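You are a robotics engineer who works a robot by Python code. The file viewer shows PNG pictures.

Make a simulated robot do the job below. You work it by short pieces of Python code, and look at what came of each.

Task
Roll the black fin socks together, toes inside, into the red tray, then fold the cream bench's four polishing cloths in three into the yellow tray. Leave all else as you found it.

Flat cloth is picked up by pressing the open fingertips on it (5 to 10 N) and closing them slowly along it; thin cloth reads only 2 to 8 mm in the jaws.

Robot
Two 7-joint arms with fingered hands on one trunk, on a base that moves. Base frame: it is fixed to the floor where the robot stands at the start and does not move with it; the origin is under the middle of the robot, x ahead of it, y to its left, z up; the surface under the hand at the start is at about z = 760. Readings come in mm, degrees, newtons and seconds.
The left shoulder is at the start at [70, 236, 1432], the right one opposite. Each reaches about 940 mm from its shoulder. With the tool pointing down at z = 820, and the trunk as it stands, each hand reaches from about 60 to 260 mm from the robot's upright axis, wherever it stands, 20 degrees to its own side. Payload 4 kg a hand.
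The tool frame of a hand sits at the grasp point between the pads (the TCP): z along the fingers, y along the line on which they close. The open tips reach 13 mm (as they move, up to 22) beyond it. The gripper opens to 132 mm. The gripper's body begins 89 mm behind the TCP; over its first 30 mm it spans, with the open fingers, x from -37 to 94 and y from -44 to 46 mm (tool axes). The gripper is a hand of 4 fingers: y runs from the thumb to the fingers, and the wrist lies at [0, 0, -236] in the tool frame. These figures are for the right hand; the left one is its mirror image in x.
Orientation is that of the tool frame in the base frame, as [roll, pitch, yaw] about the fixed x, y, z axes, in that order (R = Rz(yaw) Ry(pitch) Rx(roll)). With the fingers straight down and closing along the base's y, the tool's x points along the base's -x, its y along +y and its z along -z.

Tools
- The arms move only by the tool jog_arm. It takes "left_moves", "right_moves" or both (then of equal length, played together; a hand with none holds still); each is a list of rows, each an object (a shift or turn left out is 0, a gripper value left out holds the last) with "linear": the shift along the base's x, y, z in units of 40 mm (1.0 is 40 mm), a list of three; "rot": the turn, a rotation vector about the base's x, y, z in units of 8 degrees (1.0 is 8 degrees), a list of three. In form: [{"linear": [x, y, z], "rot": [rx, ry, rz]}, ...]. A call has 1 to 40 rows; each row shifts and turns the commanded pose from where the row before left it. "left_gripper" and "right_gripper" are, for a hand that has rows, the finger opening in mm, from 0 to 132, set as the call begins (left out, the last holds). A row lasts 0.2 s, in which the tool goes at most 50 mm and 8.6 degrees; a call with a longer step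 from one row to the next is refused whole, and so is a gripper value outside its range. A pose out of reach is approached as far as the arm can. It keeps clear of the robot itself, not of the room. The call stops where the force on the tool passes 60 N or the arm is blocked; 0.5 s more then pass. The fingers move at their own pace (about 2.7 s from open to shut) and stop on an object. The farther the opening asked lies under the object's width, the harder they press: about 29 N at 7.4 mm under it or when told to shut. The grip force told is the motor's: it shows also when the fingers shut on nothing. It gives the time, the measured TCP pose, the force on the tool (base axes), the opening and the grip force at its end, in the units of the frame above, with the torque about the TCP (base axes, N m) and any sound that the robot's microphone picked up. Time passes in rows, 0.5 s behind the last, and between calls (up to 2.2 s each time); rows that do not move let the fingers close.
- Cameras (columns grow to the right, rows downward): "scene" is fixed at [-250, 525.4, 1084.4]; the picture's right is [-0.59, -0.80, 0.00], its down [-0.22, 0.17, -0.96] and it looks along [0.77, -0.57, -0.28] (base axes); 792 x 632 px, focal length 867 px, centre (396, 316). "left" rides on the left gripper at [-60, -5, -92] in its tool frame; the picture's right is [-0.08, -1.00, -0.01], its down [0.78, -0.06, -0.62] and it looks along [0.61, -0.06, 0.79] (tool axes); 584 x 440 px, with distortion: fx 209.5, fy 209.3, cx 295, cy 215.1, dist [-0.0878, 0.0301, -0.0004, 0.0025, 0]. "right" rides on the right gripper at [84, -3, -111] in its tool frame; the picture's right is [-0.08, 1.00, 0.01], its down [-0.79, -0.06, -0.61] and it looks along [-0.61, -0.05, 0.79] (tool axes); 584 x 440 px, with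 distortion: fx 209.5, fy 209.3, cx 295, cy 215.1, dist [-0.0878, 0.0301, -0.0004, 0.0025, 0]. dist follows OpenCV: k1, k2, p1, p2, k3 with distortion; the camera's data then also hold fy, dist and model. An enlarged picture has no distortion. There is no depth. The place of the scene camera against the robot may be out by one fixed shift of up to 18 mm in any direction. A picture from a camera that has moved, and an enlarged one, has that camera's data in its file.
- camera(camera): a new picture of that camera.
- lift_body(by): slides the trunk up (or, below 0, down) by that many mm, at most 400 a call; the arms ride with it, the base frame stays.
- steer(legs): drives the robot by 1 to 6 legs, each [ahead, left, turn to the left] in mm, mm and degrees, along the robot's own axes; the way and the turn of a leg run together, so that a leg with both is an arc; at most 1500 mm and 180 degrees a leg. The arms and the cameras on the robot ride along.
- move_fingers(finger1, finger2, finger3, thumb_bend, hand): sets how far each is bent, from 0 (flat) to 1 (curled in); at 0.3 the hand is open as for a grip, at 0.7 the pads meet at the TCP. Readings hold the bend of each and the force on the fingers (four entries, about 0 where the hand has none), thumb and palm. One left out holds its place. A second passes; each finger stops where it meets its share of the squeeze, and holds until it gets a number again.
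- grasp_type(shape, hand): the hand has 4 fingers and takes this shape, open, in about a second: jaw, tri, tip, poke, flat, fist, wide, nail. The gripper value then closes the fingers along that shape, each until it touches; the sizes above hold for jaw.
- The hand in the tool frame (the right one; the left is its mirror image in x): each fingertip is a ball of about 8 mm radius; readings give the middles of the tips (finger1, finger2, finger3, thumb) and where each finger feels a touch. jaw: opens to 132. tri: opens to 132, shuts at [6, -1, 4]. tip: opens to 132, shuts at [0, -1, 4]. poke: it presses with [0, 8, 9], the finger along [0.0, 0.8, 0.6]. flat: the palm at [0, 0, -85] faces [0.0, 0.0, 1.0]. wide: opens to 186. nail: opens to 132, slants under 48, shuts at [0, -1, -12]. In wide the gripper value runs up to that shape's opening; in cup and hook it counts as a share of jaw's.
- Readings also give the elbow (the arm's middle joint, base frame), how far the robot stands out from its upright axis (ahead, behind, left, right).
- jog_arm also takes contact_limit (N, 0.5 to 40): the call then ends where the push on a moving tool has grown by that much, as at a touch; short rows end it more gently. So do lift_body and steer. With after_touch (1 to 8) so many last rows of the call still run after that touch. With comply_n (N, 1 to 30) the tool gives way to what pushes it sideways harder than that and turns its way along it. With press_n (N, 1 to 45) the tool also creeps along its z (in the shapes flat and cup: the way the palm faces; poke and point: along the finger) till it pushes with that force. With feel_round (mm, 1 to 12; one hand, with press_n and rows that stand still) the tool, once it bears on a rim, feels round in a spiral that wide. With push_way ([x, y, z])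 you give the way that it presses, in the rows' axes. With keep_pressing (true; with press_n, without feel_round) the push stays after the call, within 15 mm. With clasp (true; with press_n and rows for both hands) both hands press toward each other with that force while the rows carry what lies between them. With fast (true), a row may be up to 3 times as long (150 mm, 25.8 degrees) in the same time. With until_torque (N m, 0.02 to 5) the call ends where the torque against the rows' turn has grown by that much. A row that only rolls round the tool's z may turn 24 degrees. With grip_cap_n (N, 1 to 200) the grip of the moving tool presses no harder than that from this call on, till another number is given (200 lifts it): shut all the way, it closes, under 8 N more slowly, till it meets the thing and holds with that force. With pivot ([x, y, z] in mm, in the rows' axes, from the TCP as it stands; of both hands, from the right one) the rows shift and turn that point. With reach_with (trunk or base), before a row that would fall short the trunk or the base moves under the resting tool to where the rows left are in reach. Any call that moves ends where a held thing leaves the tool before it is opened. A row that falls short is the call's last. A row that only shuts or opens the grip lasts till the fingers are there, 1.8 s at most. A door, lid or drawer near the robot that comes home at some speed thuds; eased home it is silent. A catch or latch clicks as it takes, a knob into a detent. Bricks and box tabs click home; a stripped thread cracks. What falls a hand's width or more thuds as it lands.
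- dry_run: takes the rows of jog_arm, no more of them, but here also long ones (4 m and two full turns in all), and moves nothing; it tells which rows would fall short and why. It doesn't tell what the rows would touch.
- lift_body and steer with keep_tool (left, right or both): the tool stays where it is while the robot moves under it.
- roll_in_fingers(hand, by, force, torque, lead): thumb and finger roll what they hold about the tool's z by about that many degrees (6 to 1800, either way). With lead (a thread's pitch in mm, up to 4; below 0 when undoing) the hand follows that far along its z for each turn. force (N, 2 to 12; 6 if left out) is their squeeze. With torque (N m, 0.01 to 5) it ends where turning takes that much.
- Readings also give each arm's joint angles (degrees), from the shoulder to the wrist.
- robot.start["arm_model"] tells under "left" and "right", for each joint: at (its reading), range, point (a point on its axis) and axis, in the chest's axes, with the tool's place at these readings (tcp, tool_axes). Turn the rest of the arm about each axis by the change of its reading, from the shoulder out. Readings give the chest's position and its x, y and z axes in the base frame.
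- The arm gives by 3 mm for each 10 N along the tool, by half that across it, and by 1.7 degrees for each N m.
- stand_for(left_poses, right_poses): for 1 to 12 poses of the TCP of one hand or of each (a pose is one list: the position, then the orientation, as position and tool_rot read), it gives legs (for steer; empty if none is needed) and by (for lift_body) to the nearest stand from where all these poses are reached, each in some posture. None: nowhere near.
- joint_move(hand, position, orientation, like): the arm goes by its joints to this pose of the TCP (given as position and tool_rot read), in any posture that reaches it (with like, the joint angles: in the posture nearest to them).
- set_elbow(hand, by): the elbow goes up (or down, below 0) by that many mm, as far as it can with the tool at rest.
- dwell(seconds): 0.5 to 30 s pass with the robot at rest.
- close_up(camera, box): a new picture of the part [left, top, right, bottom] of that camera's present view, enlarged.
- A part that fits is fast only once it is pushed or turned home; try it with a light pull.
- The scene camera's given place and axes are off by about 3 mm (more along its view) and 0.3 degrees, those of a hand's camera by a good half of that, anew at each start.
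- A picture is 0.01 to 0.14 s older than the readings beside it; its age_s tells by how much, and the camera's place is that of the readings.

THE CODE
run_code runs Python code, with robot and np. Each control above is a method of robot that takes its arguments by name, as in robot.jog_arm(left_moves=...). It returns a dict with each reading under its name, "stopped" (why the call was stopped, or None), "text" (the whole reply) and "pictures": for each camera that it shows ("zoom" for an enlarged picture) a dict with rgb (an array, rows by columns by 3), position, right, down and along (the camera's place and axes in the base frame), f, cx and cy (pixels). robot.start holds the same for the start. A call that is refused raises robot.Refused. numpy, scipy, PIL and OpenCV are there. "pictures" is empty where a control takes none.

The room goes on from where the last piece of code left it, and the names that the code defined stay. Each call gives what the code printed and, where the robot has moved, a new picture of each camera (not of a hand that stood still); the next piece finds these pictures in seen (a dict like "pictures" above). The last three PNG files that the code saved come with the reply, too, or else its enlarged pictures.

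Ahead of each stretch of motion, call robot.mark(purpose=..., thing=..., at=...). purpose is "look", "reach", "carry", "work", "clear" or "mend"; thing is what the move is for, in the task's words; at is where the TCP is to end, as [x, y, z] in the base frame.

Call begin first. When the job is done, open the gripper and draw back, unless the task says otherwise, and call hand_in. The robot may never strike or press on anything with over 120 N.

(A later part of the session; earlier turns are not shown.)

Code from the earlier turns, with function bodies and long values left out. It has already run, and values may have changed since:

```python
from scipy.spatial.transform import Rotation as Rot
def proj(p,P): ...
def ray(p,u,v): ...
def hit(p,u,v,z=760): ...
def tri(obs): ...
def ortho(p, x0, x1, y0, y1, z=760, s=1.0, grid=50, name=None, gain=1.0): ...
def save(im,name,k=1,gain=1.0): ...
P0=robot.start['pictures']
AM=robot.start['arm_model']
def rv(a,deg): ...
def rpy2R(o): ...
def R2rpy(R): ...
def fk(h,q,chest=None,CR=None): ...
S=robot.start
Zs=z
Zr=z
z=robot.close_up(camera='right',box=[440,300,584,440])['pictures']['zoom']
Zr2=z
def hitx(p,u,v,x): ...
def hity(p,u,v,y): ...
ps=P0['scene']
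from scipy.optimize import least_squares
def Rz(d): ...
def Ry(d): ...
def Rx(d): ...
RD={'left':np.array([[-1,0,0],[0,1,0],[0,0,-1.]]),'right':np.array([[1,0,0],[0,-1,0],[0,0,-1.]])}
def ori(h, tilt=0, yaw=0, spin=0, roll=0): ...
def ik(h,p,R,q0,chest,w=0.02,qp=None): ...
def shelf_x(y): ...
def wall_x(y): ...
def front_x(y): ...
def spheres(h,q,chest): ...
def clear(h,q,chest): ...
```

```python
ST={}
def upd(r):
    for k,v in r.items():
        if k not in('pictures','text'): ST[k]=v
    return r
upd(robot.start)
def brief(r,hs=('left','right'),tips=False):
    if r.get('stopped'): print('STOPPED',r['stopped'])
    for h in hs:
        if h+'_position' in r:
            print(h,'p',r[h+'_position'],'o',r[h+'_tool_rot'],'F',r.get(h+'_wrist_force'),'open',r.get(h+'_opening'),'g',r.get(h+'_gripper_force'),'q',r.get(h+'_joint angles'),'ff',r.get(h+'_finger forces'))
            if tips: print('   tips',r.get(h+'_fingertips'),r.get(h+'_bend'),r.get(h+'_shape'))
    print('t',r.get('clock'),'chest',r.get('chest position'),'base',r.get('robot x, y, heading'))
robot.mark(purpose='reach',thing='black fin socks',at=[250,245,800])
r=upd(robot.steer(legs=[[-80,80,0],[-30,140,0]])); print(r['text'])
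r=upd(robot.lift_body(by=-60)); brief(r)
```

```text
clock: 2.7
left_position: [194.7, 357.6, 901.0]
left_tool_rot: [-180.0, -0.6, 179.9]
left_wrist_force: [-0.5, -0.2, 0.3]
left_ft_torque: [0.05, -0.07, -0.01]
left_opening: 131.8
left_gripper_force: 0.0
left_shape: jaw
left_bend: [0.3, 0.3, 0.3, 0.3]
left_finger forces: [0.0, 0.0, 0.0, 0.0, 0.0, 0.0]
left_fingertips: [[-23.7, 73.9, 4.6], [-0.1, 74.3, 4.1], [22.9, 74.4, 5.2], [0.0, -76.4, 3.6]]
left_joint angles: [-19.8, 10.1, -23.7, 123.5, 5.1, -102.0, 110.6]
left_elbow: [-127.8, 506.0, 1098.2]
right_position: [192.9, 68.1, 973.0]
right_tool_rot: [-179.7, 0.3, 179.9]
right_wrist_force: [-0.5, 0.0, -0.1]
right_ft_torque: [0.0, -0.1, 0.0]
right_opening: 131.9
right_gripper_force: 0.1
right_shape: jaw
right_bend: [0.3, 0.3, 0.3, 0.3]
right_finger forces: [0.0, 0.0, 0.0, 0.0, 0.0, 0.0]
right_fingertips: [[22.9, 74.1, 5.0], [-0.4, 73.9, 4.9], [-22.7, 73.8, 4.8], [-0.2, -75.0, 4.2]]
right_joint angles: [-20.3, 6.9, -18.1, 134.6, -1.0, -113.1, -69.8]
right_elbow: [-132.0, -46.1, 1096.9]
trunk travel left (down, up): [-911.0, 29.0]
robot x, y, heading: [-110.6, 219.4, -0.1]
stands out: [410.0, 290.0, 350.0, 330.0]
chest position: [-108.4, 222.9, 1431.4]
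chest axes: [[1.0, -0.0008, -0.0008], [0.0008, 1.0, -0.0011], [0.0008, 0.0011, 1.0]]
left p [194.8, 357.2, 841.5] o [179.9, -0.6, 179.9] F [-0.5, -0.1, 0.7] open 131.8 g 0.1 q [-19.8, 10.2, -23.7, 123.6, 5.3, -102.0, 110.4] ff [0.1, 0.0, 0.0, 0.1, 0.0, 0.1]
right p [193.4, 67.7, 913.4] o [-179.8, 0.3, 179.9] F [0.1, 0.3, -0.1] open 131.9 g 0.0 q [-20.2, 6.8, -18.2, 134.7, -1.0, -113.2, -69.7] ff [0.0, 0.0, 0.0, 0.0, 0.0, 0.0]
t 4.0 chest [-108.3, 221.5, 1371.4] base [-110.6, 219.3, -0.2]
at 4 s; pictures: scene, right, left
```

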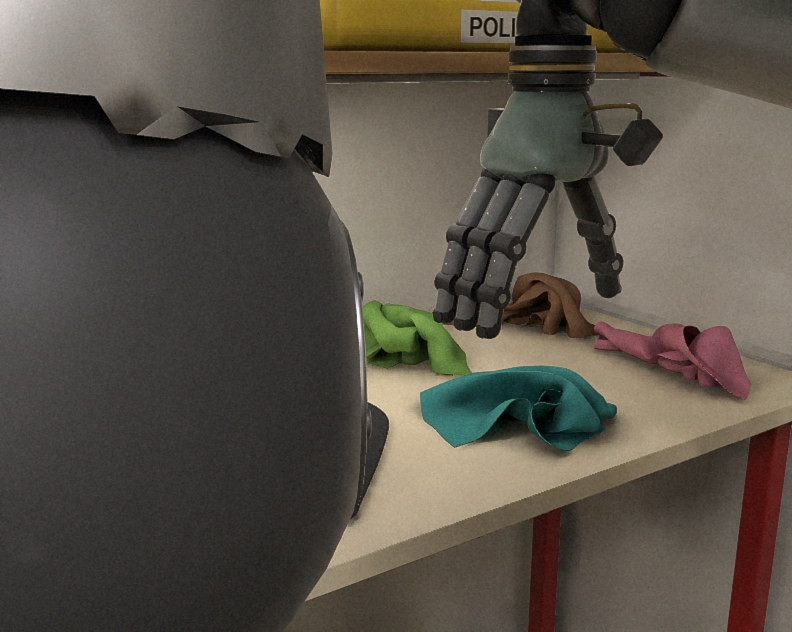

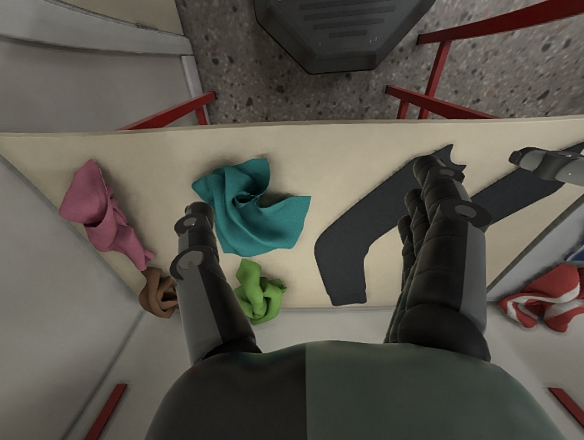

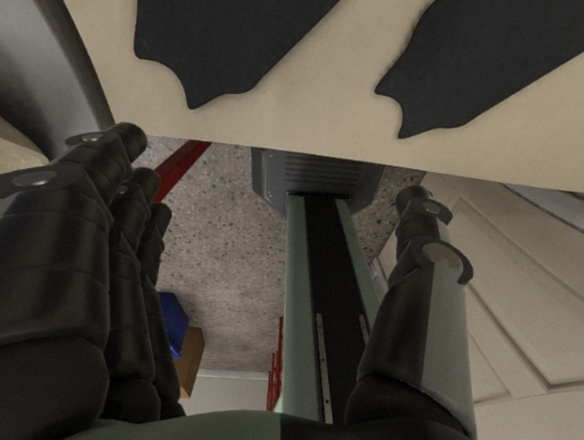

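```python
P1=dict(seen)
ortho(P1['right'],100,700,-400,700,name='o1.png',gain=1.2)
ortho(P1['left'],100,400,150,650,s=2,name='o2.png',gain=1.2)
z=robot.close_up(camera='right',box=[290,100,584,340])['pictures']['zoom']; Z1=z
ortho(z,150,680,30,600,s=1.7,name='o3.png',gain=1.3)
print(P1['right']['position'],P1['left']['position'])
```

```text
[ 107.8   65.2 1024.6] [257.2 351.6 935.2]
at 4 s; pictures: o1.png, o2.png, o3.png
```

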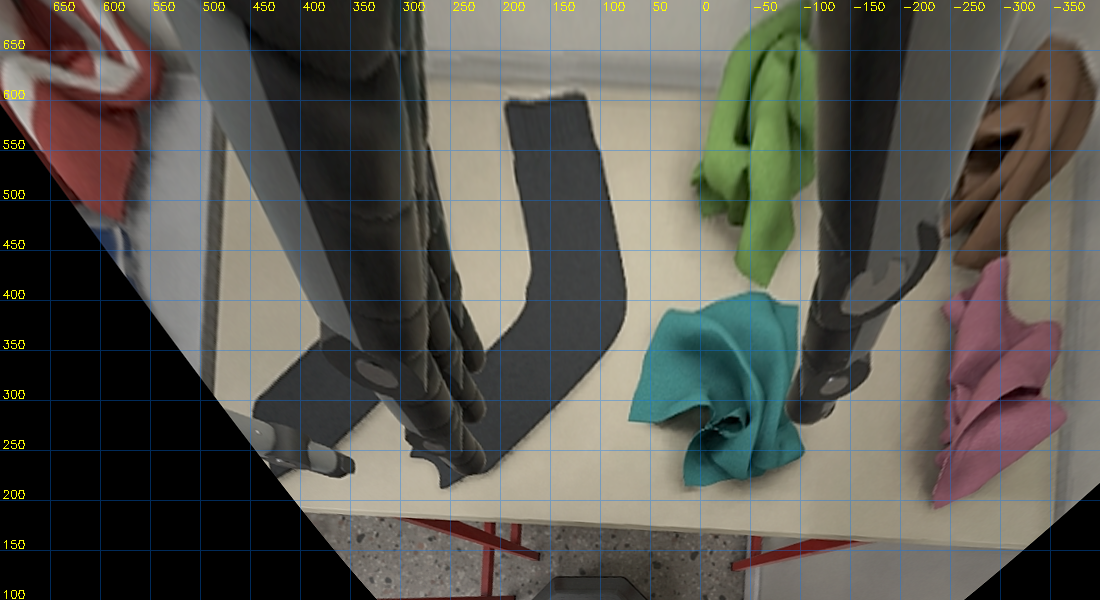

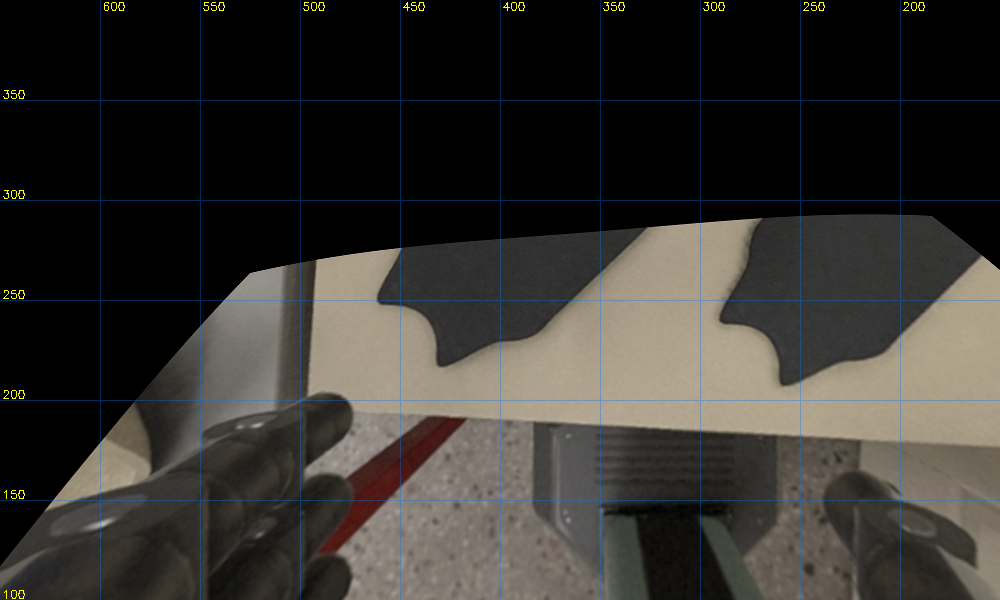

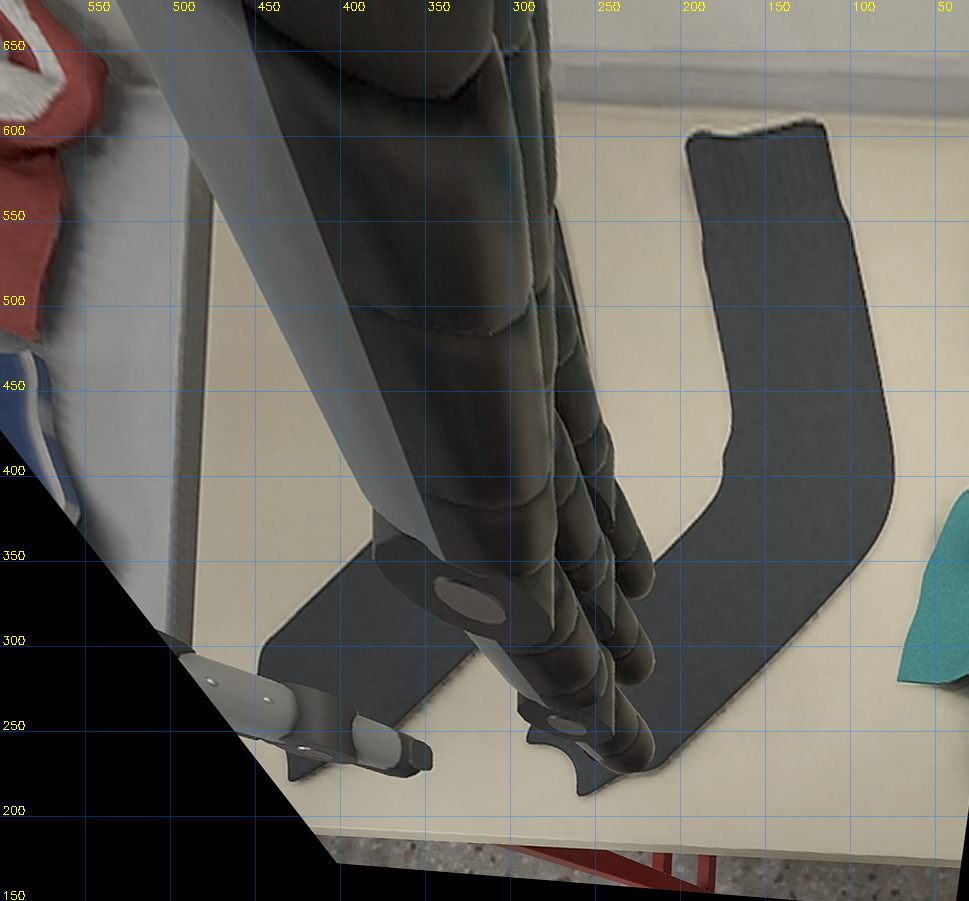

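```python
def pose(h): return np.array(ST[h+'_position'],float), rpy2R(ST[h+'_tool_rot'])
def chest(): return np.array(ST['chest position'],float)
def rlog(R): return Rot.from_matrix(R).as_rotvec()
def rexp(v): return Rot.from_rotvec(v).as_matrix()
def path(wp,step=35,astep=8.0):
    # wp: {hand:[(p,R),...]} equal lengths ; returns {hand:[(p,R)...]} incl. start
    hs=list(wp); cur={h:pose(h) for h in hs}; out={h:[cur[h]] for h in hs}
    for i in range(len(wp[hs[0]])):
        st=step[i] if isinstance(step,(list,tuple)) else step
        tg={}
        for h in hs:
            p,R=wp[h][i]; tg[h]=(cur[h][0] if p is None else np.array(p,float), cur[h][1] if R is None else R)
        n=1
        for h in hs:
            n=max(n,int(np.ceil(np.linalg.norm(tg[h][0]-cur[h][0])/st-1e-6)),int(np.ceil(np.degrees(np.linalg.norm(rlog(tg[h][1]@cur[h][1].T)))/astep-1e-6)))
        for h in hs:
            w=rlog(tg[h][1]@cur[h][1].T)
            for k in range(1,n+1): out[h].append((cur[h][0]+(tg[h][0]-cur[h][0])*k/n, rexp(w*k/n)@cur[h][1]))
            cur[h]=tg[h]
    return out
def torows(pl):
    return [{'linear':[round(float(x),4) for x in (b[0]-a[0])/40],'rot':[round(float(x),4) for x in np.degrees(rlog(b[1]@a[1].T))/8]} for a,b in zip(pl[:-1],pl[1:])]
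def simcheck(P,verbose=True):
    res={}
    for h,pl in P.items():
        q=np.array(ST[h+'_joint angles'],float); ch=chest(); worst=(1e9,''); em=0; sp=[]
        for i,(p,R) in enumerate(pl):
            q,e,a=ik(h,p,R,q,ch,w=0.05); em=max(em,e,a); c=clear(h,q,ch); worst=min(worst,c+(i,)); sp.append(spheres(h,q,ch))
        res[h]=sp
        if verbose: print(h,'rows',len(pl)-1,'end q',q,'maxerr',round(em,1),'min clear',worst)
    for h in ('left','right'):
        if h not in res: res[h]=[spheres(h,ST[h+'_joint angles'],chest())]*len(next(iter(P.values())))
    m=min((np.linalg.norm(a[0]-b[0])-a[1]-b[1],a[2],b[2],i) for i,(A,B) in enumerate(zip(res['left'],res['right'])) for a in A for b in B)
    if verbose: print('arm-arm',round(m[0]),m[1:])
def dry(P):
    n=len(next(iter(P.values())))-1
    k=int(np.ceil(n/40))
    kw={h+'_moves':torows(pl[::k]+([pl[-1]] if n%k else [])) for h,pl in P.items()}
    r=robot.dry_run(**kw); print(r['text'][:900]); return r
def run(P,grip=None,show=True,hold=0,**kw):
    rows={h:torows(pl)+[{'linear':[0,0,0]}]*hold for h,pl in P.items()}; n=len(next(iter(rows.values())))
    for s in range(0,n,40):
        a={h+'_moves':rows[h][s:s+40] for h in rows}
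        if grip and s==0:
            for h,g in grip.items(): a[h+'_gripper']=g
        r=upd(robot.jog_arm(**a,**kw))
        if r.get('stopped'): break
    if show: brief(r,hs=list(P))
    return r
def still(hs,n=1): return {h+'_moves':[{'linear':[0,0,0]}]*n for h in hs}
robot.mark(purpose='reach',thing='black fin sock (toe and cuff)',at=[555,150,772])
r=upd(robot.grasp_type(shape='tip',hand='right')); brief(r,['right'],tips=True)
RL=ori('left',0,0,-134); RR=ori('right',40,10)
print(RL[:,1])
P=path({'left':[([215,320,835],ori('left',0,0,-60)),([258,238,805],RL)],
        'right':[([260,70,870],ori('right',10,5,95)),([530,146,808],RR)]})
simcheck(P); dry(P)
```

```text
right p [193.2, 67.5, 913.0] o [-179.8, 0.3, 179.9] F [-0.1, 0.1, 0.0] open 132.0 g 0.0 q [-20.2, 6.8, -18.1, 134.7, -1.0, -113.1, -69.7] ff [0.1, 0.1, 0.1, 0.0, 0.0, 0.0]
   tips [[23.6, 101.5, -11.5], [-0.4, 73.9, 4.9], [-23.3, 102.1, -10.8], [-0.4, -76.1, 4.1]] [0.02, 0.3, 0.02, 0.26] tip
t 4.9 chest [-108.3, 221.4, 1371.4] base [-110.6, 219.3, -0.2]
[ 0.7 -0.7  0. ]
left rows 23 end q [ -4.4  -4.4 -23.7  99.4 -39.  -99.2  18. ] maxerr 0.0 min clear (78, 'wrist-shelf', 23)
right rows 23 end q [  6.5 -22.    2.5  78.8  14.9 -43.8  57.7] maxerr 0.0 min clear (13, 'wrist-lamp', 20)
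arm-arm 13 ('wrist', 'fore', 23)
right hand would fall short: row 18 (row 18: the arm would meet the robot's body; short by 22.0 mm and 7.0 degrees; another posture of the arm reaches the last pose; with reach_with the robot looks for a place from which the rows are in reach)
left fingertips at the last pose, as now bent (base frame): [[295.0, 170.0, 800.0], [311.0, 186.0, 800.0], [327.0, 203.0, 800.0], [203.0, 291.0, 801.0]]
right fingertips at the last pose, as now bent (base frame): [[557.0, 46.0, 831.0], [545.0, 73.0, 804.0], [523.0, 40.0, 802.0], [518.0, 220.0, 805.0]]
at 5 s; pictures: scene
```

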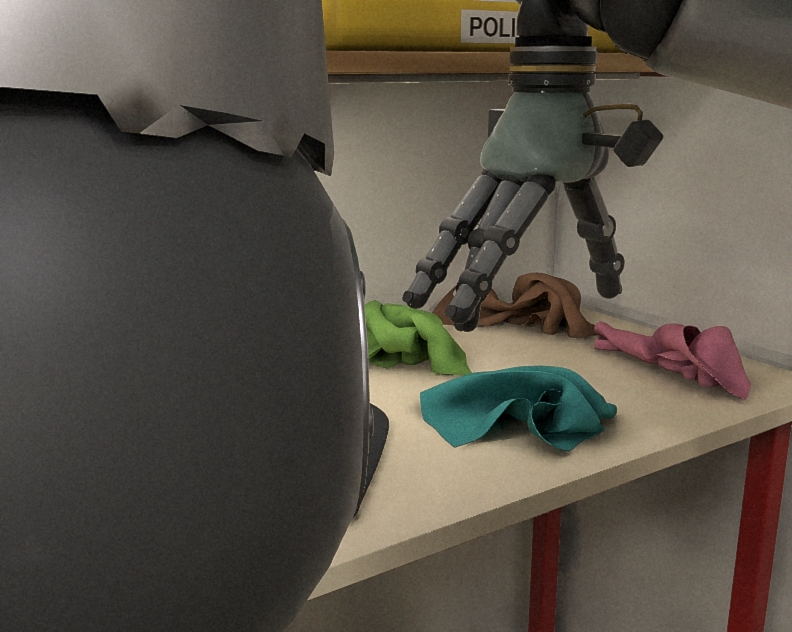

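```python
for yaw in (10,20,30):
    RR=ori('right',40,yaw,roll=-5)
    P=path({'right':[([260,60,870],ori('right',10,5,95)),([530,146,805],RR)]})
    print('yaw',yaw); dry(P)
    P=path({'left':[([215,320,835],ori('left',0,0,-60)),([250,248,800],RL)],
        'right':[([260,60,870],ori('right',10,5,95)),([530,146,805],RR)]})
    dry(P)
```

```text
yaw 10
right hand would fall short: row 23 (row 23: the arm would meet the robot's body; short by 25.0 mm and 8.0 degrees; another posture of the arm reaches the last pose; with reach_with the robot looks for a place from which the rows are in reach)
right fingertips at the last pose, as now bent (base frame): [[557.0, 50.0, 838.0], [545.0, 74.0, 808.0], [523.0, 41.0, 808.0], [519.0, 221.0, 796.0]]
right hand would fall short: row 23 (row 23: the arm would meet the robot's body; short by 25.0 mm and 8.0 degrees; another posture of the arm reaches the last pose; with reach_with the robot looks for a place from which the rows are in reach)
left fingertips at the last pose, as now bent (base frame): [[287.0, 179.0, 795.0], [303.0, 196.0, 795.0], [319.0, 212.0, 795.0], [195.0, 300.0, 796.0]]
right fingertips at the last pose, as now bent (base frame): [[557.0, 50.0, 838.0], [545.0, 74.0, 808.0], [523.0, 41.0, 808.0], [519.0, 221.0, 796.0]]
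yaw 20
right hand would fall short: row 17 (row 17: the arm would meet the robot's body; short by 24.0 mm and 7.0 degrees; another posture of the arm reaches the last pose; with reach_with the robot looks for a place from which the rows are in reach)
right fingertips at the last pose, as now bent (base frame): [[573.0, 55.0, 838.0], [557.0, 77.0, 808.0], [540.0, 41.0, 808.0], [505.0, 217.0, 796.0]]
right hand would fall short: row 17 (row 17: the arm would meet the robot's body; short by 24.0 mm and 7.0 degrees; another posture of the arm reaches the last pose; with reach_with the robot looks for a place from which the rows are in reach)
left fingertips at the last pose, as now bent (base frame): [[287.0, 180.0, 795.0], [303.0, 196.0, 795.0], [319.0, 213.0, 795.0], [195.0, 301.0, 796.0]]
right fingertips at the last pose, as now bent (base frame): [[573.0, 55.0, 838.0], [557.0, 77.0, 808.0], [540.0, 41.0, 808.0], [505.0, 217.0, 796.0]]
yaw 30
right hand would fall short: row 15 (row 15: the arm would meet the robot's body; short by 16.0 mm and 4.0 degrees; another posture of the arm reaches the last pose; with reach_with the robot looks for a place from which the rows are in reach)
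right fingertips at the last pose, as now bent (base frame): [[588.0, 65.0, 838.0], [569.0, 83.0, 808.0], [559.0, 45.0, 808.0], [494.0, 212.0, 796.0]]
right hand would fall short: row 15 (row 15: the arm would meet the robot's body; short by 16.0 mm and 4.0 degrees; another posture of the arm reaches the last pose; with reach_with the robot looks for a place from which the rows are in reach)
left fingertips at the last pose, as now bent (base frame): [[287.0, 179.0, 795.0], [303.0, 196.0, 795.0], [319.0, 212.0, 795.0], [195.0, 300.0, 796.0]]
right fingertips at the last pose, as now bent (base frame): [[588.0, 65.0, 838.0], [569.0, 83.0, 808.0], [559.0, 45.0, 808.0], [494.0, 212.0, 796.0]]
at 5 s; pictures: scene
```

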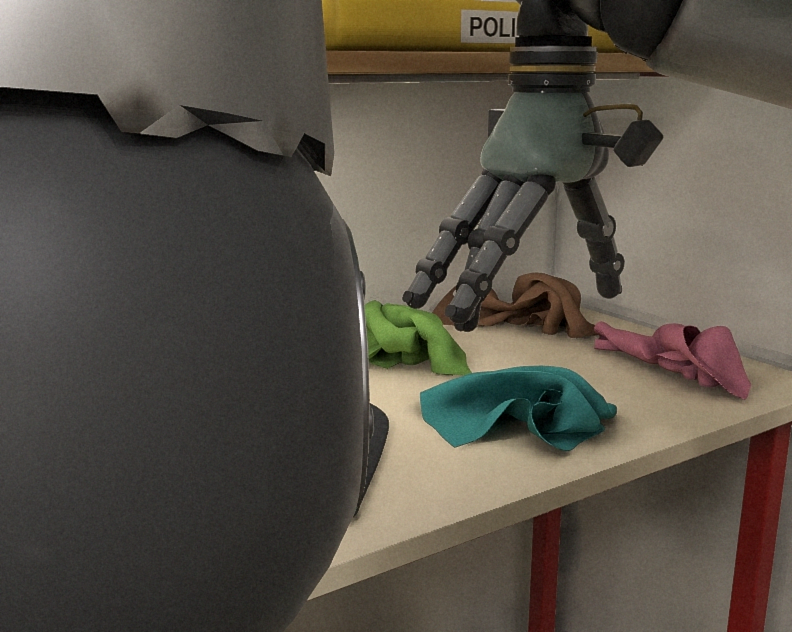

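```python
RR=ori('right',40,10,roll=-5)
P=path({'left':[([205,340,838],ori('left',0,0,-25)),([235,285,820],ori('left',0,0,-95)),([250,248,800],RL)],
        'right':[([330,70,885],ori('right',38,8,170)),([440,115,835],ori('right',42,10,50)),([535,147,800],RR)]})
simcheck(P); dry(P)
```

```text
left rows 26 end q [ -6.   -3.3 -22.9 100.7 -39.9 -98.4  18.1] maxerr 0.0 min clear (87, 'wrist-shelf', 26)
right rows 26 end q [  7.8 -22.   -0.   75.   20.8 -39.4  53.6] maxerr 0.0 min clear (31, 'wrist-lamp', 25)
arm-arm 7 ('wrist', 'fore', 26)
right hand would fall short: row 23 (row 23: the arm would meet the robot's body; short by 18.0 mm and 8.0 degrees; another posture of the arm reaches the last pose; with reach_with the robot looks for a place from which the rows are in reach)
left fingertips at the last pose, as now bent (base frame): [[287.0, 179.0, 796.0], [303.0, 196.0, 796.0], [319.0, 212.0, 796.0], [195.0, 300.0, 797.0]]
right fingertips at the last pose, as now bent (base frame): [[561.0, 50.0, 833.0], [549.0, 74.0, 804.0], [527.0, 42.0, 804.0], [523.0, 221.0, 791.0]]
at 5 s; pictures: scene
```

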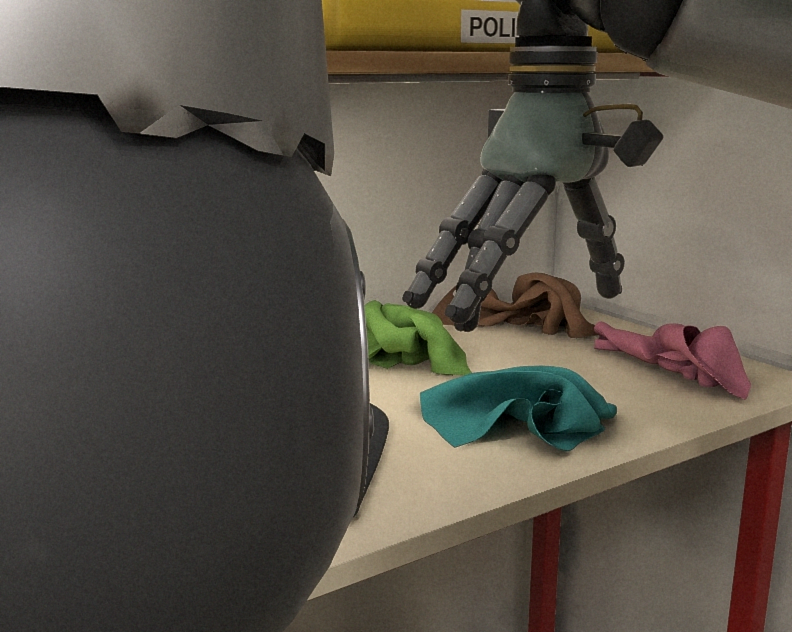

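```python
def jplan(h,p,R,like,verbose=True):
    q0=np.array(ST[h+'_joint angles'],float); ch=chest()
    q1,e,a=ik(h,np.array(p,float),R,like,ch,w=0.01)
    worst=(1e9,''); zmin=1e9; o='left' if h=='right' else 'right'; B=spheres(o,ST[o+'_joint angles'],ch); aa=1e9; tr=[]
    for s in np.linspace(0,1,21):
        q=q0+(q1-q0)*s; worst=min(worst,clear(h,q,ch)+(round(s,2),)); t,TR,_,_=fk(h,q,ch); tr.append(t)
        zmin=min(zmin,min((t+TR@np.array(f))[2]-8 for f in ST[h+'_fingertips']))
        aa=min(aa,min(np.linalg.norm(a_[0]-b[0])-a_[1]-b[1] for a_ in spheres(h,q,ch) for b in B))
    if verbose: print(h,'q',q1,'err',round(e,1),round(a,1),'clear',worst,'tip zmin',round(zmin),'arm-arm',round(aa),'mid',tr[5],tr[10],tr[15])
    return q1
def jm(h,p,R,q):
    r=upd(robot.joint_move(hand=h,position=[float(x) for x in p],orientation=[float(x) for x in R2rpy(R)],like=[float(x) for x in q])); brief(r,[h]); return r
qr=jplan('right',[430,125,850],RR,[0,12,-30,100,15,-65,105])
ql=jplan('left',[250,248,805],RL,[-5,15,-40,100,0,-98,-12])
```

```text
right q [  1.   16.7 -40.4 103.5  23.8 -59.5  99.3] err 0.0 0.0 clear (46, 'cam-lamp', np.float64(1.0)) tip zmin 817 arm-arm 105 mid [255.5  99.7 889.1] [315.6 121.2 869.3] [373.8 129.8 855.5]
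left q [ -4.2   3.7 -36.8 103.5   3.5 -97.9 -10.5] err 0.0 0.0 clear (86, 'wrist-shelf', np.float64(1.0)) tip zmin 792 arm-arm 97 mid [208.6 329.3 829.9] [222.9 301.2 819.9] [236.6 274.  811.7]
at 5 s; pictures: none, as the robot has not moved
```

```python
robot.mark(purpose='reach',thing='black fin sock (toe and cuff)',at=[555,150,772])
jm('right',[430,125,850],RR,qr)
jm('left',[250,248,808],RL,ql)
```

```text
right p [429.5, 125.1, 849.7] o [173.5, -39.7, 14.3] F [-0.1, 1.4, 0.2] open 131.9 g 0.1 q [0.3, 15.9, -39.6, 103.9, 24.6, -59.3, 97.2] ff [0.0, 0.0, 0.0, 0.0, 0.0, 0.0]
t 9.4 chest [-107.4, 221.6, 1371.2] base [-110.6, 219.3, -0.2]
left p [250.1, 248.4, 808.0] o [180.0, 0.1, 45.9] F [0.0, -0.8, 0.1] open 131.8 g 0.1 q [-5.0, 3.2, -35.1, 104.4, -1.4, -98.4, -7.4] ff [0.1, 0.1, 0.0, 0.0, 0.0, 0.0]
t 13.1 chest [-106.7, 221.2, 1371.7] base [-110.6, 219.3, -0.2]
at 13 s; pictures: scene, right, left
```

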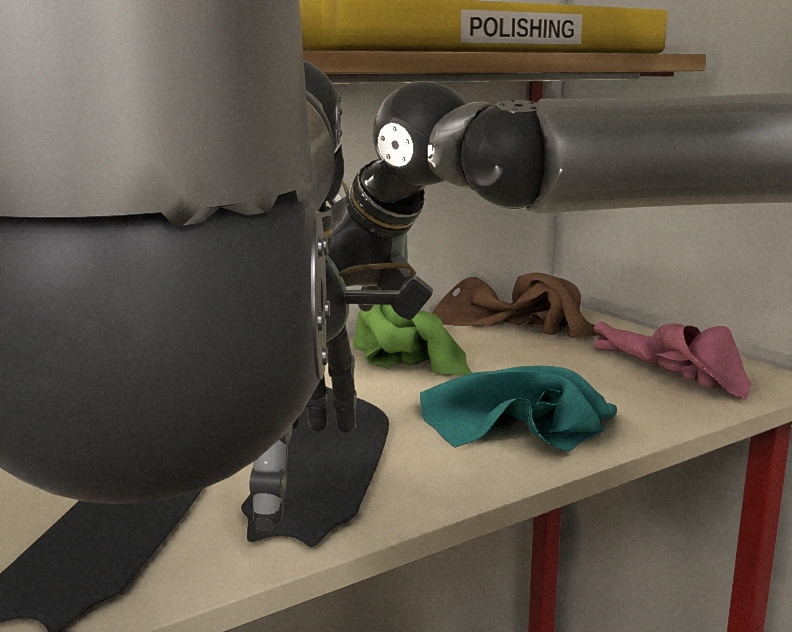

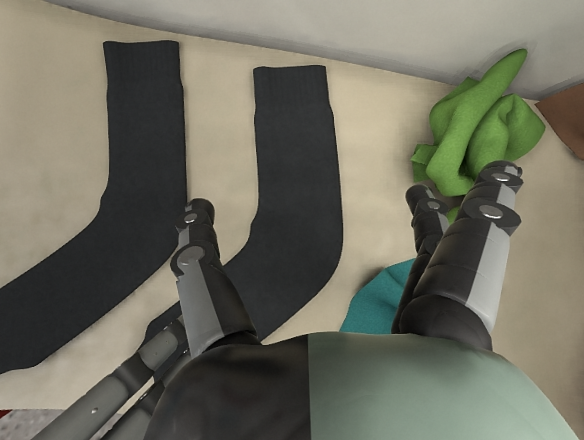

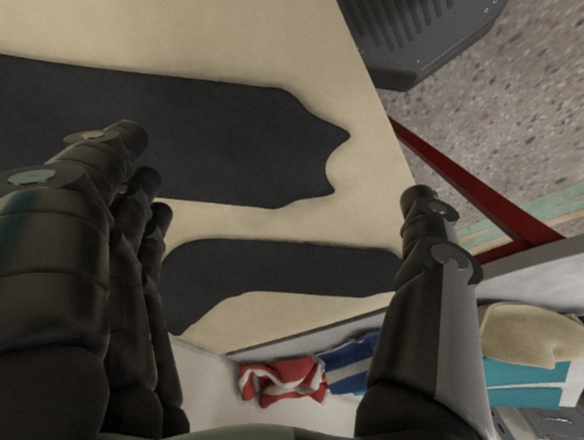

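```python
P2=dict(seen)
ortho(P2['right'],170,660,-150,500,s=1.5,name='o1.png',gain=1.3)
ortho(P2['left'],150,450,80,480,s=2.2,name='o2.png',gain=1.3)
ps=P2['scene']
print(hitx(ps,667,52,375),hitx(ps,667,10,375),hitx(ps,320,0,390),hitx(ps,705,55,355))
```

```text
[ 375.  -307.4 1098.2] [ 375.  -301.3 1141.7] [ 390.   129.3 1135.3] [ 355.  -348.5 1095.1]
at 13 s; pictures: o1.png, o2.png
```

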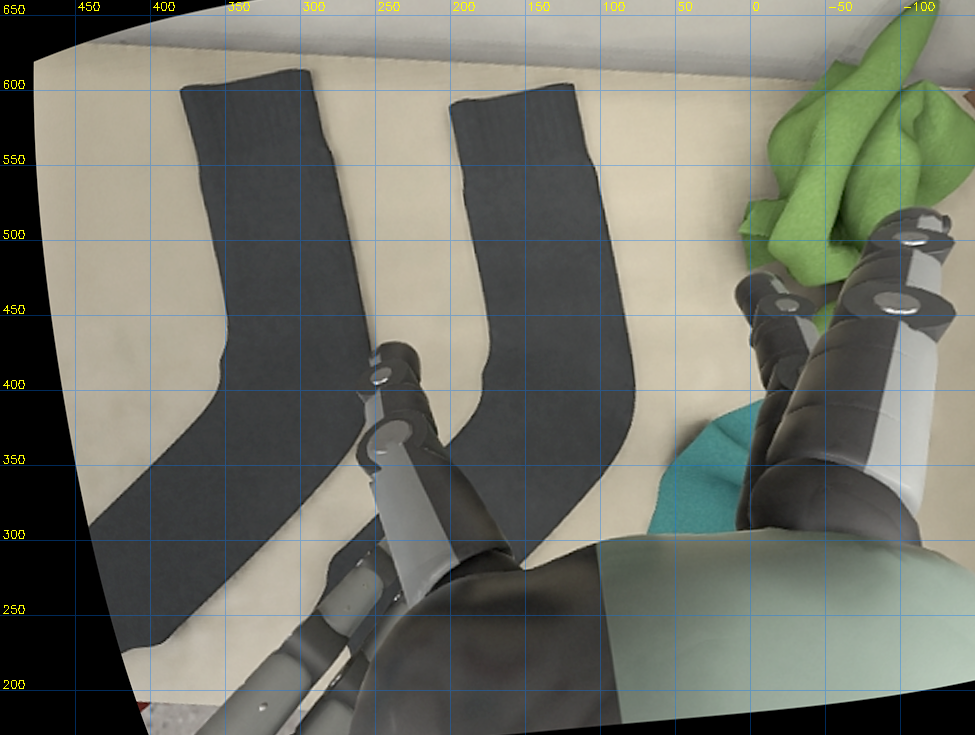

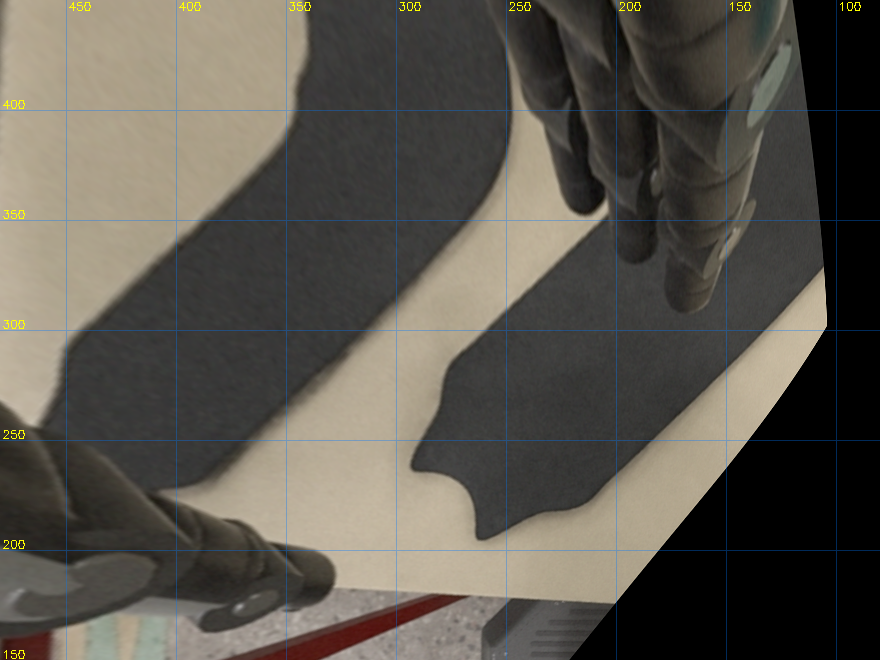

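```python
P=path({'left':[([254,244,800],RL),([258,240,790],RL)],'right':[([520,144,805],RR),([550,150,787],RR)]},step=14)
simcheck(P); dry(P)
r=run(P,grip={'left':38,'right':34}); brief(r,tips=True)
r=upd(robot.jog_arm(**still(['left','right'],3),press_n=6,push_way=[0,0,-1])); print(r['text'])
```

```text
left rows 11 end q [ -3.4   2.3 -35.7  99.5  -1.3 -95.5  -6.9] maxerr 0.0 min clear (82, 'wrist-shelf', 11)
right rows 11 end q [ 16.    3.  -33.   69.7  11.9 -45.7 102. ] maxerr 0.0 min clear (29, 'wrist-lamp', 6)
arm-arm 44 ('wrist', 'wrist', 0)
every row is in reach
left fingertips at the last pose, as now bent (base frame): [[295.0, 172.0, 785.0], [311.0, 188.0, 785.0], [327.0, 205.0, 785.0], [203.0, 292.0, 786.0]]
right fingertips at the last pose, as now bent (base frame): [[578.0, 53.0, 820.0], [566.0, 78.0, 790.0], [543.0, 44.0, 791.0], [540.0, 225.0, 778.0]]
left p [258.0, 240.1, 790.4] o [180.0, 0.2, 46.0] F [-0.1, -0.6, 0.6] open 37.5 g 0.1 q [-3.6, 2.3, -35.7, 100.1, -1.3, -95.7, -6.9] ff [0.0, 0.1, 0.0, 0.1, 0.1, 0.1]
right p [550.0, 151.3, 787.5] o [173.7, -39.7, 14.1] F [-0.5, 1.2, 0.4] open 35.2 g 0.0 q [15.7, 2.7, -32.5, 70.4, 12.1, -46.0, 101.1] ff [0.0, 0.1, 0.0, 0.0, 0.0, 0.0]
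t 15.8 chest [-106.0, 221.5, 1371.2] base [-110.6, 219.3, -0.2]
left p [258.0, 240.1, 790.4] o [180.0, 0.2, 46.0] F [-0.1, -0.6, 0.6] open 37.5 g 0.1 q [-3.6, 2.3, -35.7, 100.1, -1.3, -95.7, -6.9] ff [0.0, 0.1, 0.0, 0.1, 0.1, 0.1]
   tips [[-23.4, 26.3, 3.9], [-0.8, 26.1, 5.3], [23.2, 25.8, 4.9], [0.4, -27.5, 3.1]] [0.59, 0.59, 0.59, 0.58] jaw
right p [550.0, 151.3, 787.5] o [173.7, -39.7, 14.1] F [-0.5, 1.2, 0.4] open 35.2 g 0.0 q [15.7, 2.7, -32.5, 70.4, 12.1, -46.0, 101.1] ff [0.0, 0.1, 0.0, 0.0, 0.0, 0.0]
   tips [[22.9, 100.2, -10.2], [0.1, 23.8, 4.9], [-22.7, 99.7, -10.1], [0.8, -28.8, 4.6]] [0.03, 0.6, 0.03, 0.59] tip
t 15.8 chest [-106.0, 221.5, 1371.2] base [-110.6, 219.3, -0.2]
clock: 16.8
left_position: [257.7, 240.2, 783.4]
left_tool_rot: [180.0, 0.2, 46.0]
left_wrist_force: [0.1, -0.7, 0.6]
left_mean force: [0.16, -0.82, 0.27]
left_ft_torque: [0.13, 0.02, -0.02]
left_opening: 37.7
left_gripper_force: 0.1
left_shape: jaw
left_bend: [0.59, 0.59, 0.59, 0.59]
left_finger forces: [0.1, 0.1, 0.0, 0.1, 0.1, 0.0]
left_fingertips: [[-23.5, 27.4, 4.9], [0.3, 26.3, 5.3], [23.4, 27.6, 5.2], [0.0, -28.8, 3.9]]
left_joint angles: [-3.6, 2.3, -35.6, 99.0, -1.3, -94.6, -7.0]
left_elbow: [-35.0, 453.1, 1023.1]
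right_position: [549.7, 150.4, 779.9]
right_tool_rot: [173.6, -39.7, 14.1]
right_wrist_force: [-0.1, 1.6, 0.8]
right_mean force: [-0.01, 1.57, 0.17]
right_ft_torque: [-0.22, 0.05, -0.18]
right_opening: 34.4
right_gripper_force: 0.1
right_shape: tip
right_bend: [0.03, 0.6, 0.03, 0.59]
right_finger forces: [0.1, 0.1, 0.0, 0.1, 0.0, 0.0]
right_fingertips: [[22.9, 100.2, -10.2], [0.1, 23.8, 4.9], [-22.7, 99.7, -10.1], [0.0, -27.2, 2.7]]
right_joint angles: [15.9, 2.4, -32.4, 68.8, 12.0, -44.7, 101.2]
right_elbow: [81.0, -12.1, 1044.1]
left joints allow a turn about the tool's z of: [170.0, -240.0]
right joints allow a turn about the tool's z of: [30.0, -360.0]
trunk travel left (down, up): [-851.0, 89.0]
robot x, y, heading: [-110.6, 219.3, -0.2]
stands out: [700.0, 290.0, 310.0, 310.0]
chest position: [-106.2, 221.4, 1371.2]
chest axes: [[1.0, -0.0009, -0.0024], [0.0009, 1.0, 0.0001], [0.0024, -0.0001, 1.0]]
at 17 s; pictures: scene, right, left
```

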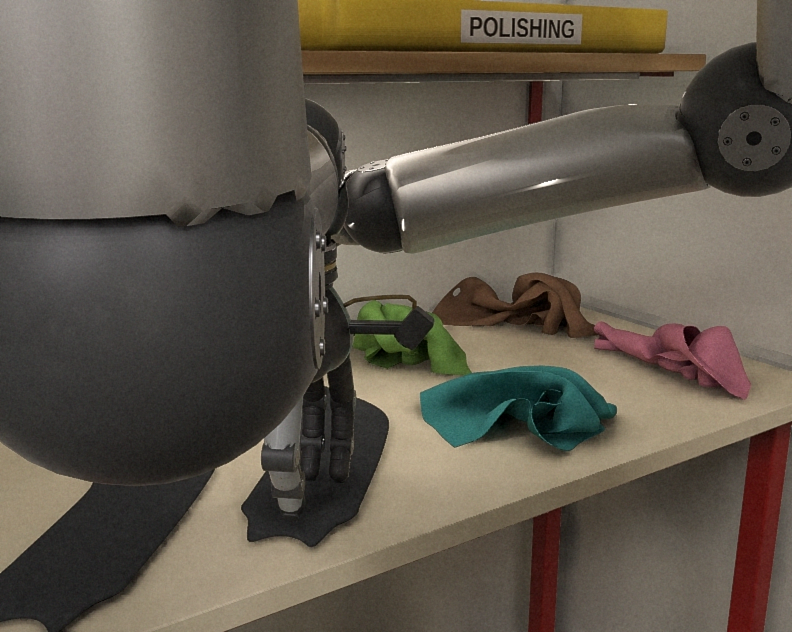

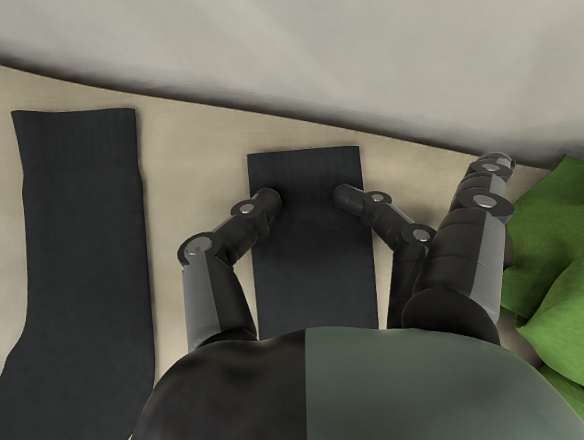

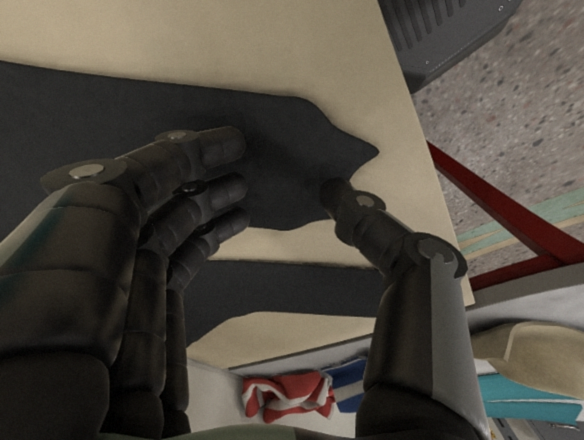

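```python
r=upd(robot.jog_arm(**still(['left','right'],8),press_n=6,push_way=[0,0,-1])); brief(r,tips=True)
```

```text
left p [258.0, 239.8, 774.3] o [179.8, 0.1, 46.0] F [-0.1, -0.1, 6.7] open 37.7 g 0.1 q [-3.4, 2.2, -35.7, 97.2, -1.3, -92.9, -6.9] ff [0.0, 0.0, 0.0, 0.0, 0.0, 0.0]
   tips [[-23.5, 27.4, 4.9], [0.3, 26.3, 5.3], [23.4, 27.6, 5.2], [0.0, -28.8, 3.9]] [0.59, 0.59, 0.59, 0.59] jaw
right p [550.1, 151.8, 778.8] o [174.1, -40.0, 13.9] F [-1.7, 1.3, 6.6] open 34.1 g 0.1 q [15.9, 2.2, -32.0, 68.1, 11.4, -43.9, 101.4] ff [0.0, 0.1, 0.0, 0.1, 5.4, 0.0]
   tips [[22.9, 100.2, -10.2], [0.1, 23.8, 4.9], [-22.7, 99.7, -10.1], [-0.2, -26.2, 2.3]] [0.03, 0.6, 0.03, 0.6] tip
t 18.9 chest [-107.8, 221.5, 1371.2] base [-110.6, 219.3, -0.1]
at 19 s; pictures: scene, left
```

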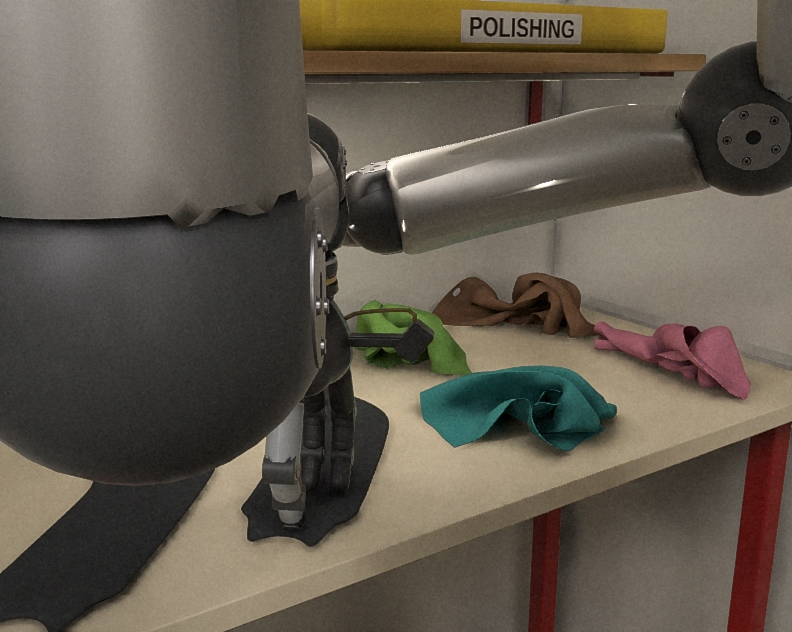

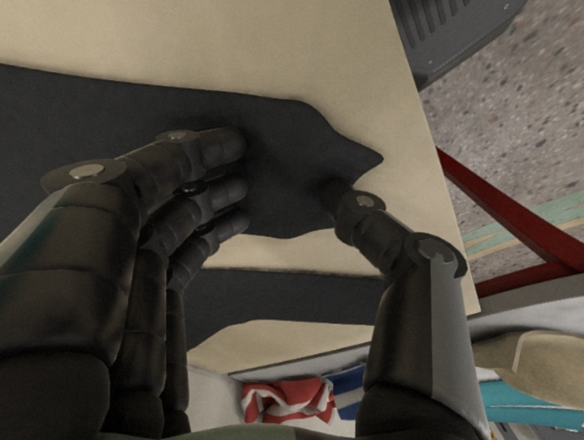

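```python
ax=Rz(10)@np.array([1,0,0.])
rows=[{'rot':list(ax*2/8)}]*2+[{'linear':[0,0,0]}]*2
r=upd(robot.jog_arm(right_moves=rows,press_n=7,push_way=[0,0,-1])); brief(r,['right'],tips=True)
r=upd(robot.jog_arm(**still(['left','right'],7),left_gripper=0,right_gripper=0,press_n=7,push_way=[0,0,-1])); brief(r,tips=True)
def cams(*cs): return {c:robot.camera(camera=c)['pictures'][c] for c in cs}
C=cams('left','right')
save(np.hstack([C['left']['rgb'],C['right']['rgb']]),'a.png',k=1.3,gain=1.7)
```

```text
right p [550.3, 150.8, 777.6] o [178.7, -40.2, 10.7] F [-0.6, 0.2, 5.3] open 33.5 g 0.0 q [15.0, 1.8, -28.1, 68.6, 6.9, -42.8, 103.2] ff [0.0, 0.0, 0.0, 0.0, 4.2, 0.1]
   tips [[22.9, 100.2, -10.2], [0.1, 23.8, 4.9], [-22.7, 99.7, -10.1], [0.2, -27.3, 5.1]] [0.03, 0.6, 0.03, 0.6] tip
t 20.0 chest [-107.5, 221.3, 1371.2] base [-110.5, 219.3, -0.2]
left p [258.4, 239.0, 774.2] o [179.7, 0.1, 46.0] F [1.7, -1.3, 6.3] open 1.3 g 0.2 q [-3.4, 2.2, -35.6, 97.1, -1.4, -92.8, -6.9] ff [0.0, 0.0, 0.0, 0.1, 0.0, 0.1]
   tips [[-22.6, 9.0, 5.8], [0.4, 9.0, 5.2], [23.1, 5.0, 4.9], [-0.3, -10.9, 3.3]] [0.69, 0.7, 0.71, 0.69] jaw
right p [550.3, 153.3, 777.8] o [178.9, -40.4, 10.9] F [-2.5, 3.6, 9.2] open 0.0 g 0.1 q [15.0, 1.6, -28.0, 68.5, 6.6, -42.5, 103.2] ff [0.1, 0.0, 0.1, 0.0, 6.2, 0.0]
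   tips [[23.8, 99.3, -9.0], [0.0, 6.6, 6.8], [-23.5, 99.0, -9.3], [0.1, -12.2, 4.3]] [0.04, 0.7, 0.04, 0.69] tip
t 21.9 chest [-108.1, 221.6, 1371.2] base [-110.6, 219.3, -0.2]
at 22 s; pictures: scene, right, left, a.png
```

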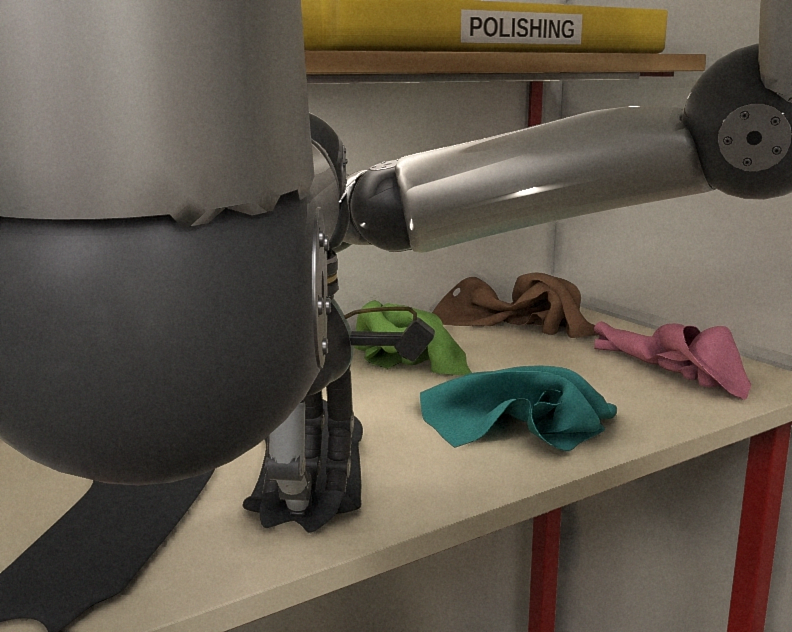

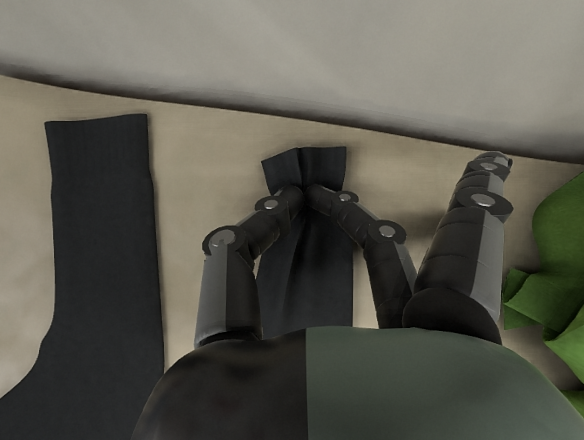

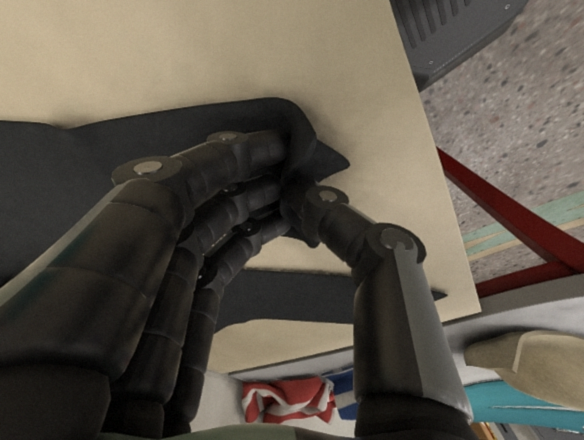

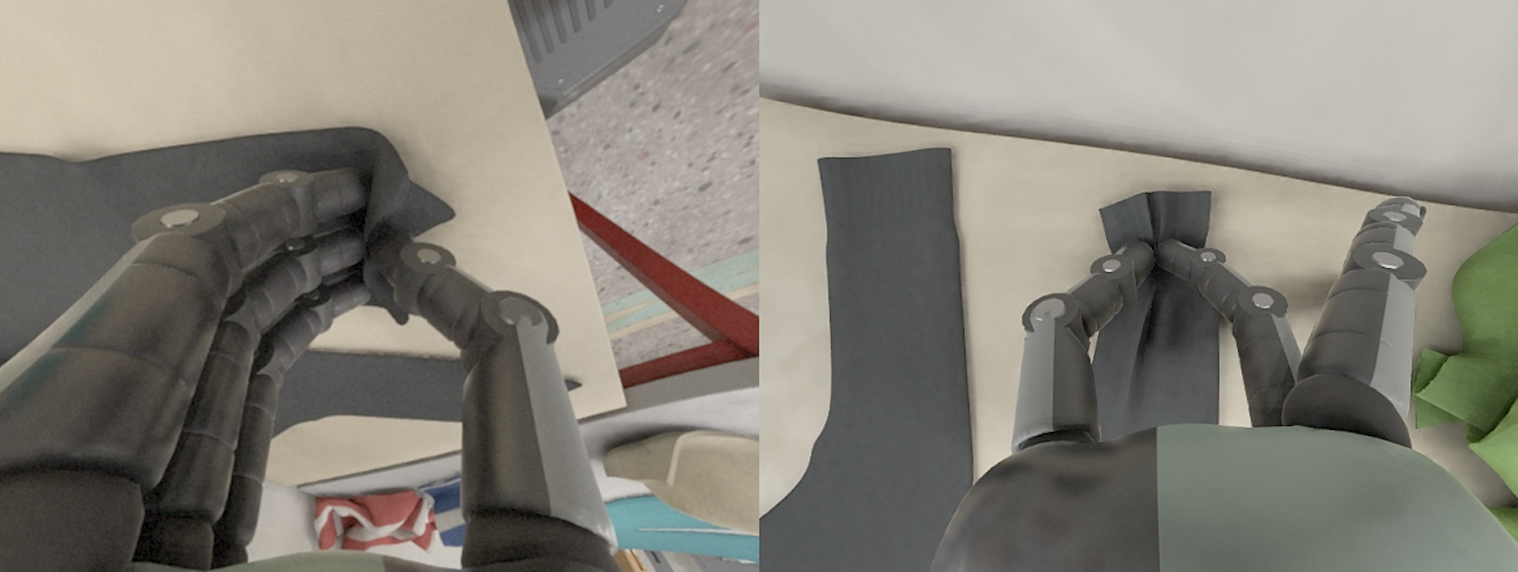

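```python
robot.mark(purpose='carry',thing='black fin sock onto its mate',at=[275,405,780])
pl,Rl=pose('left'); pr,Rr=pose('right')
P=path({'left':[(pl+[2,0,25],None),(pl+[5,25,62],None)],'right':[(pr+[0,2,22],None),(pr+[2,28,46],None)]},step=12)
simcheck(P)
r=run(P); 
C=cams('left','right')
save(np.hstack([C['left']['rgb'],C['right']['rgb']]),'a.png',k=1.3,gain=1.7)
```

```text
left rows 7 end q [  -4.6    2.   -31.4  107.9   -2.  -102.7  -10.6] maxerr 0.0 min clear (69, 'wrist-shelf', 7)
right rows 7 end q [ 15.8   0.6 -30.6  74.7   9.8 -50.  102.2] maxerr 0.0 min clear (9, 'wrist-lamp', 7)
arm-arm 55 ('palm', 'fore', 7)
left p [263.0, 264.5, 833.1] o [180.0, 0.2, 45.9] F [0.1, -1.0, 0.5] open 0.0 g 29.1 q [-4.8, 2.3, -31.4, 108.0, -2.2, -102.5, -10.4] ff [0.0, 0.0, 0.0, 0.1, 0.0, 0.0]
right p [551.5, 178.8, 818.3] o [178.4, -40.0, 11.0] F [-0.8, 1.6, 0.3] open 0.0 g 13.2 q [15.4, 0.3, -30.4, 74.5, 10.8, -49.9, 101.0] ff [0.1, 0.1, 0.0, 0.1, 0.0, 0.0]
t 24.9 chest [-106.1, 221.3, 1371.5] base [-110.6, 219.3, -0.2]
at 25 s; pictures: scene, right, left, a.png
```

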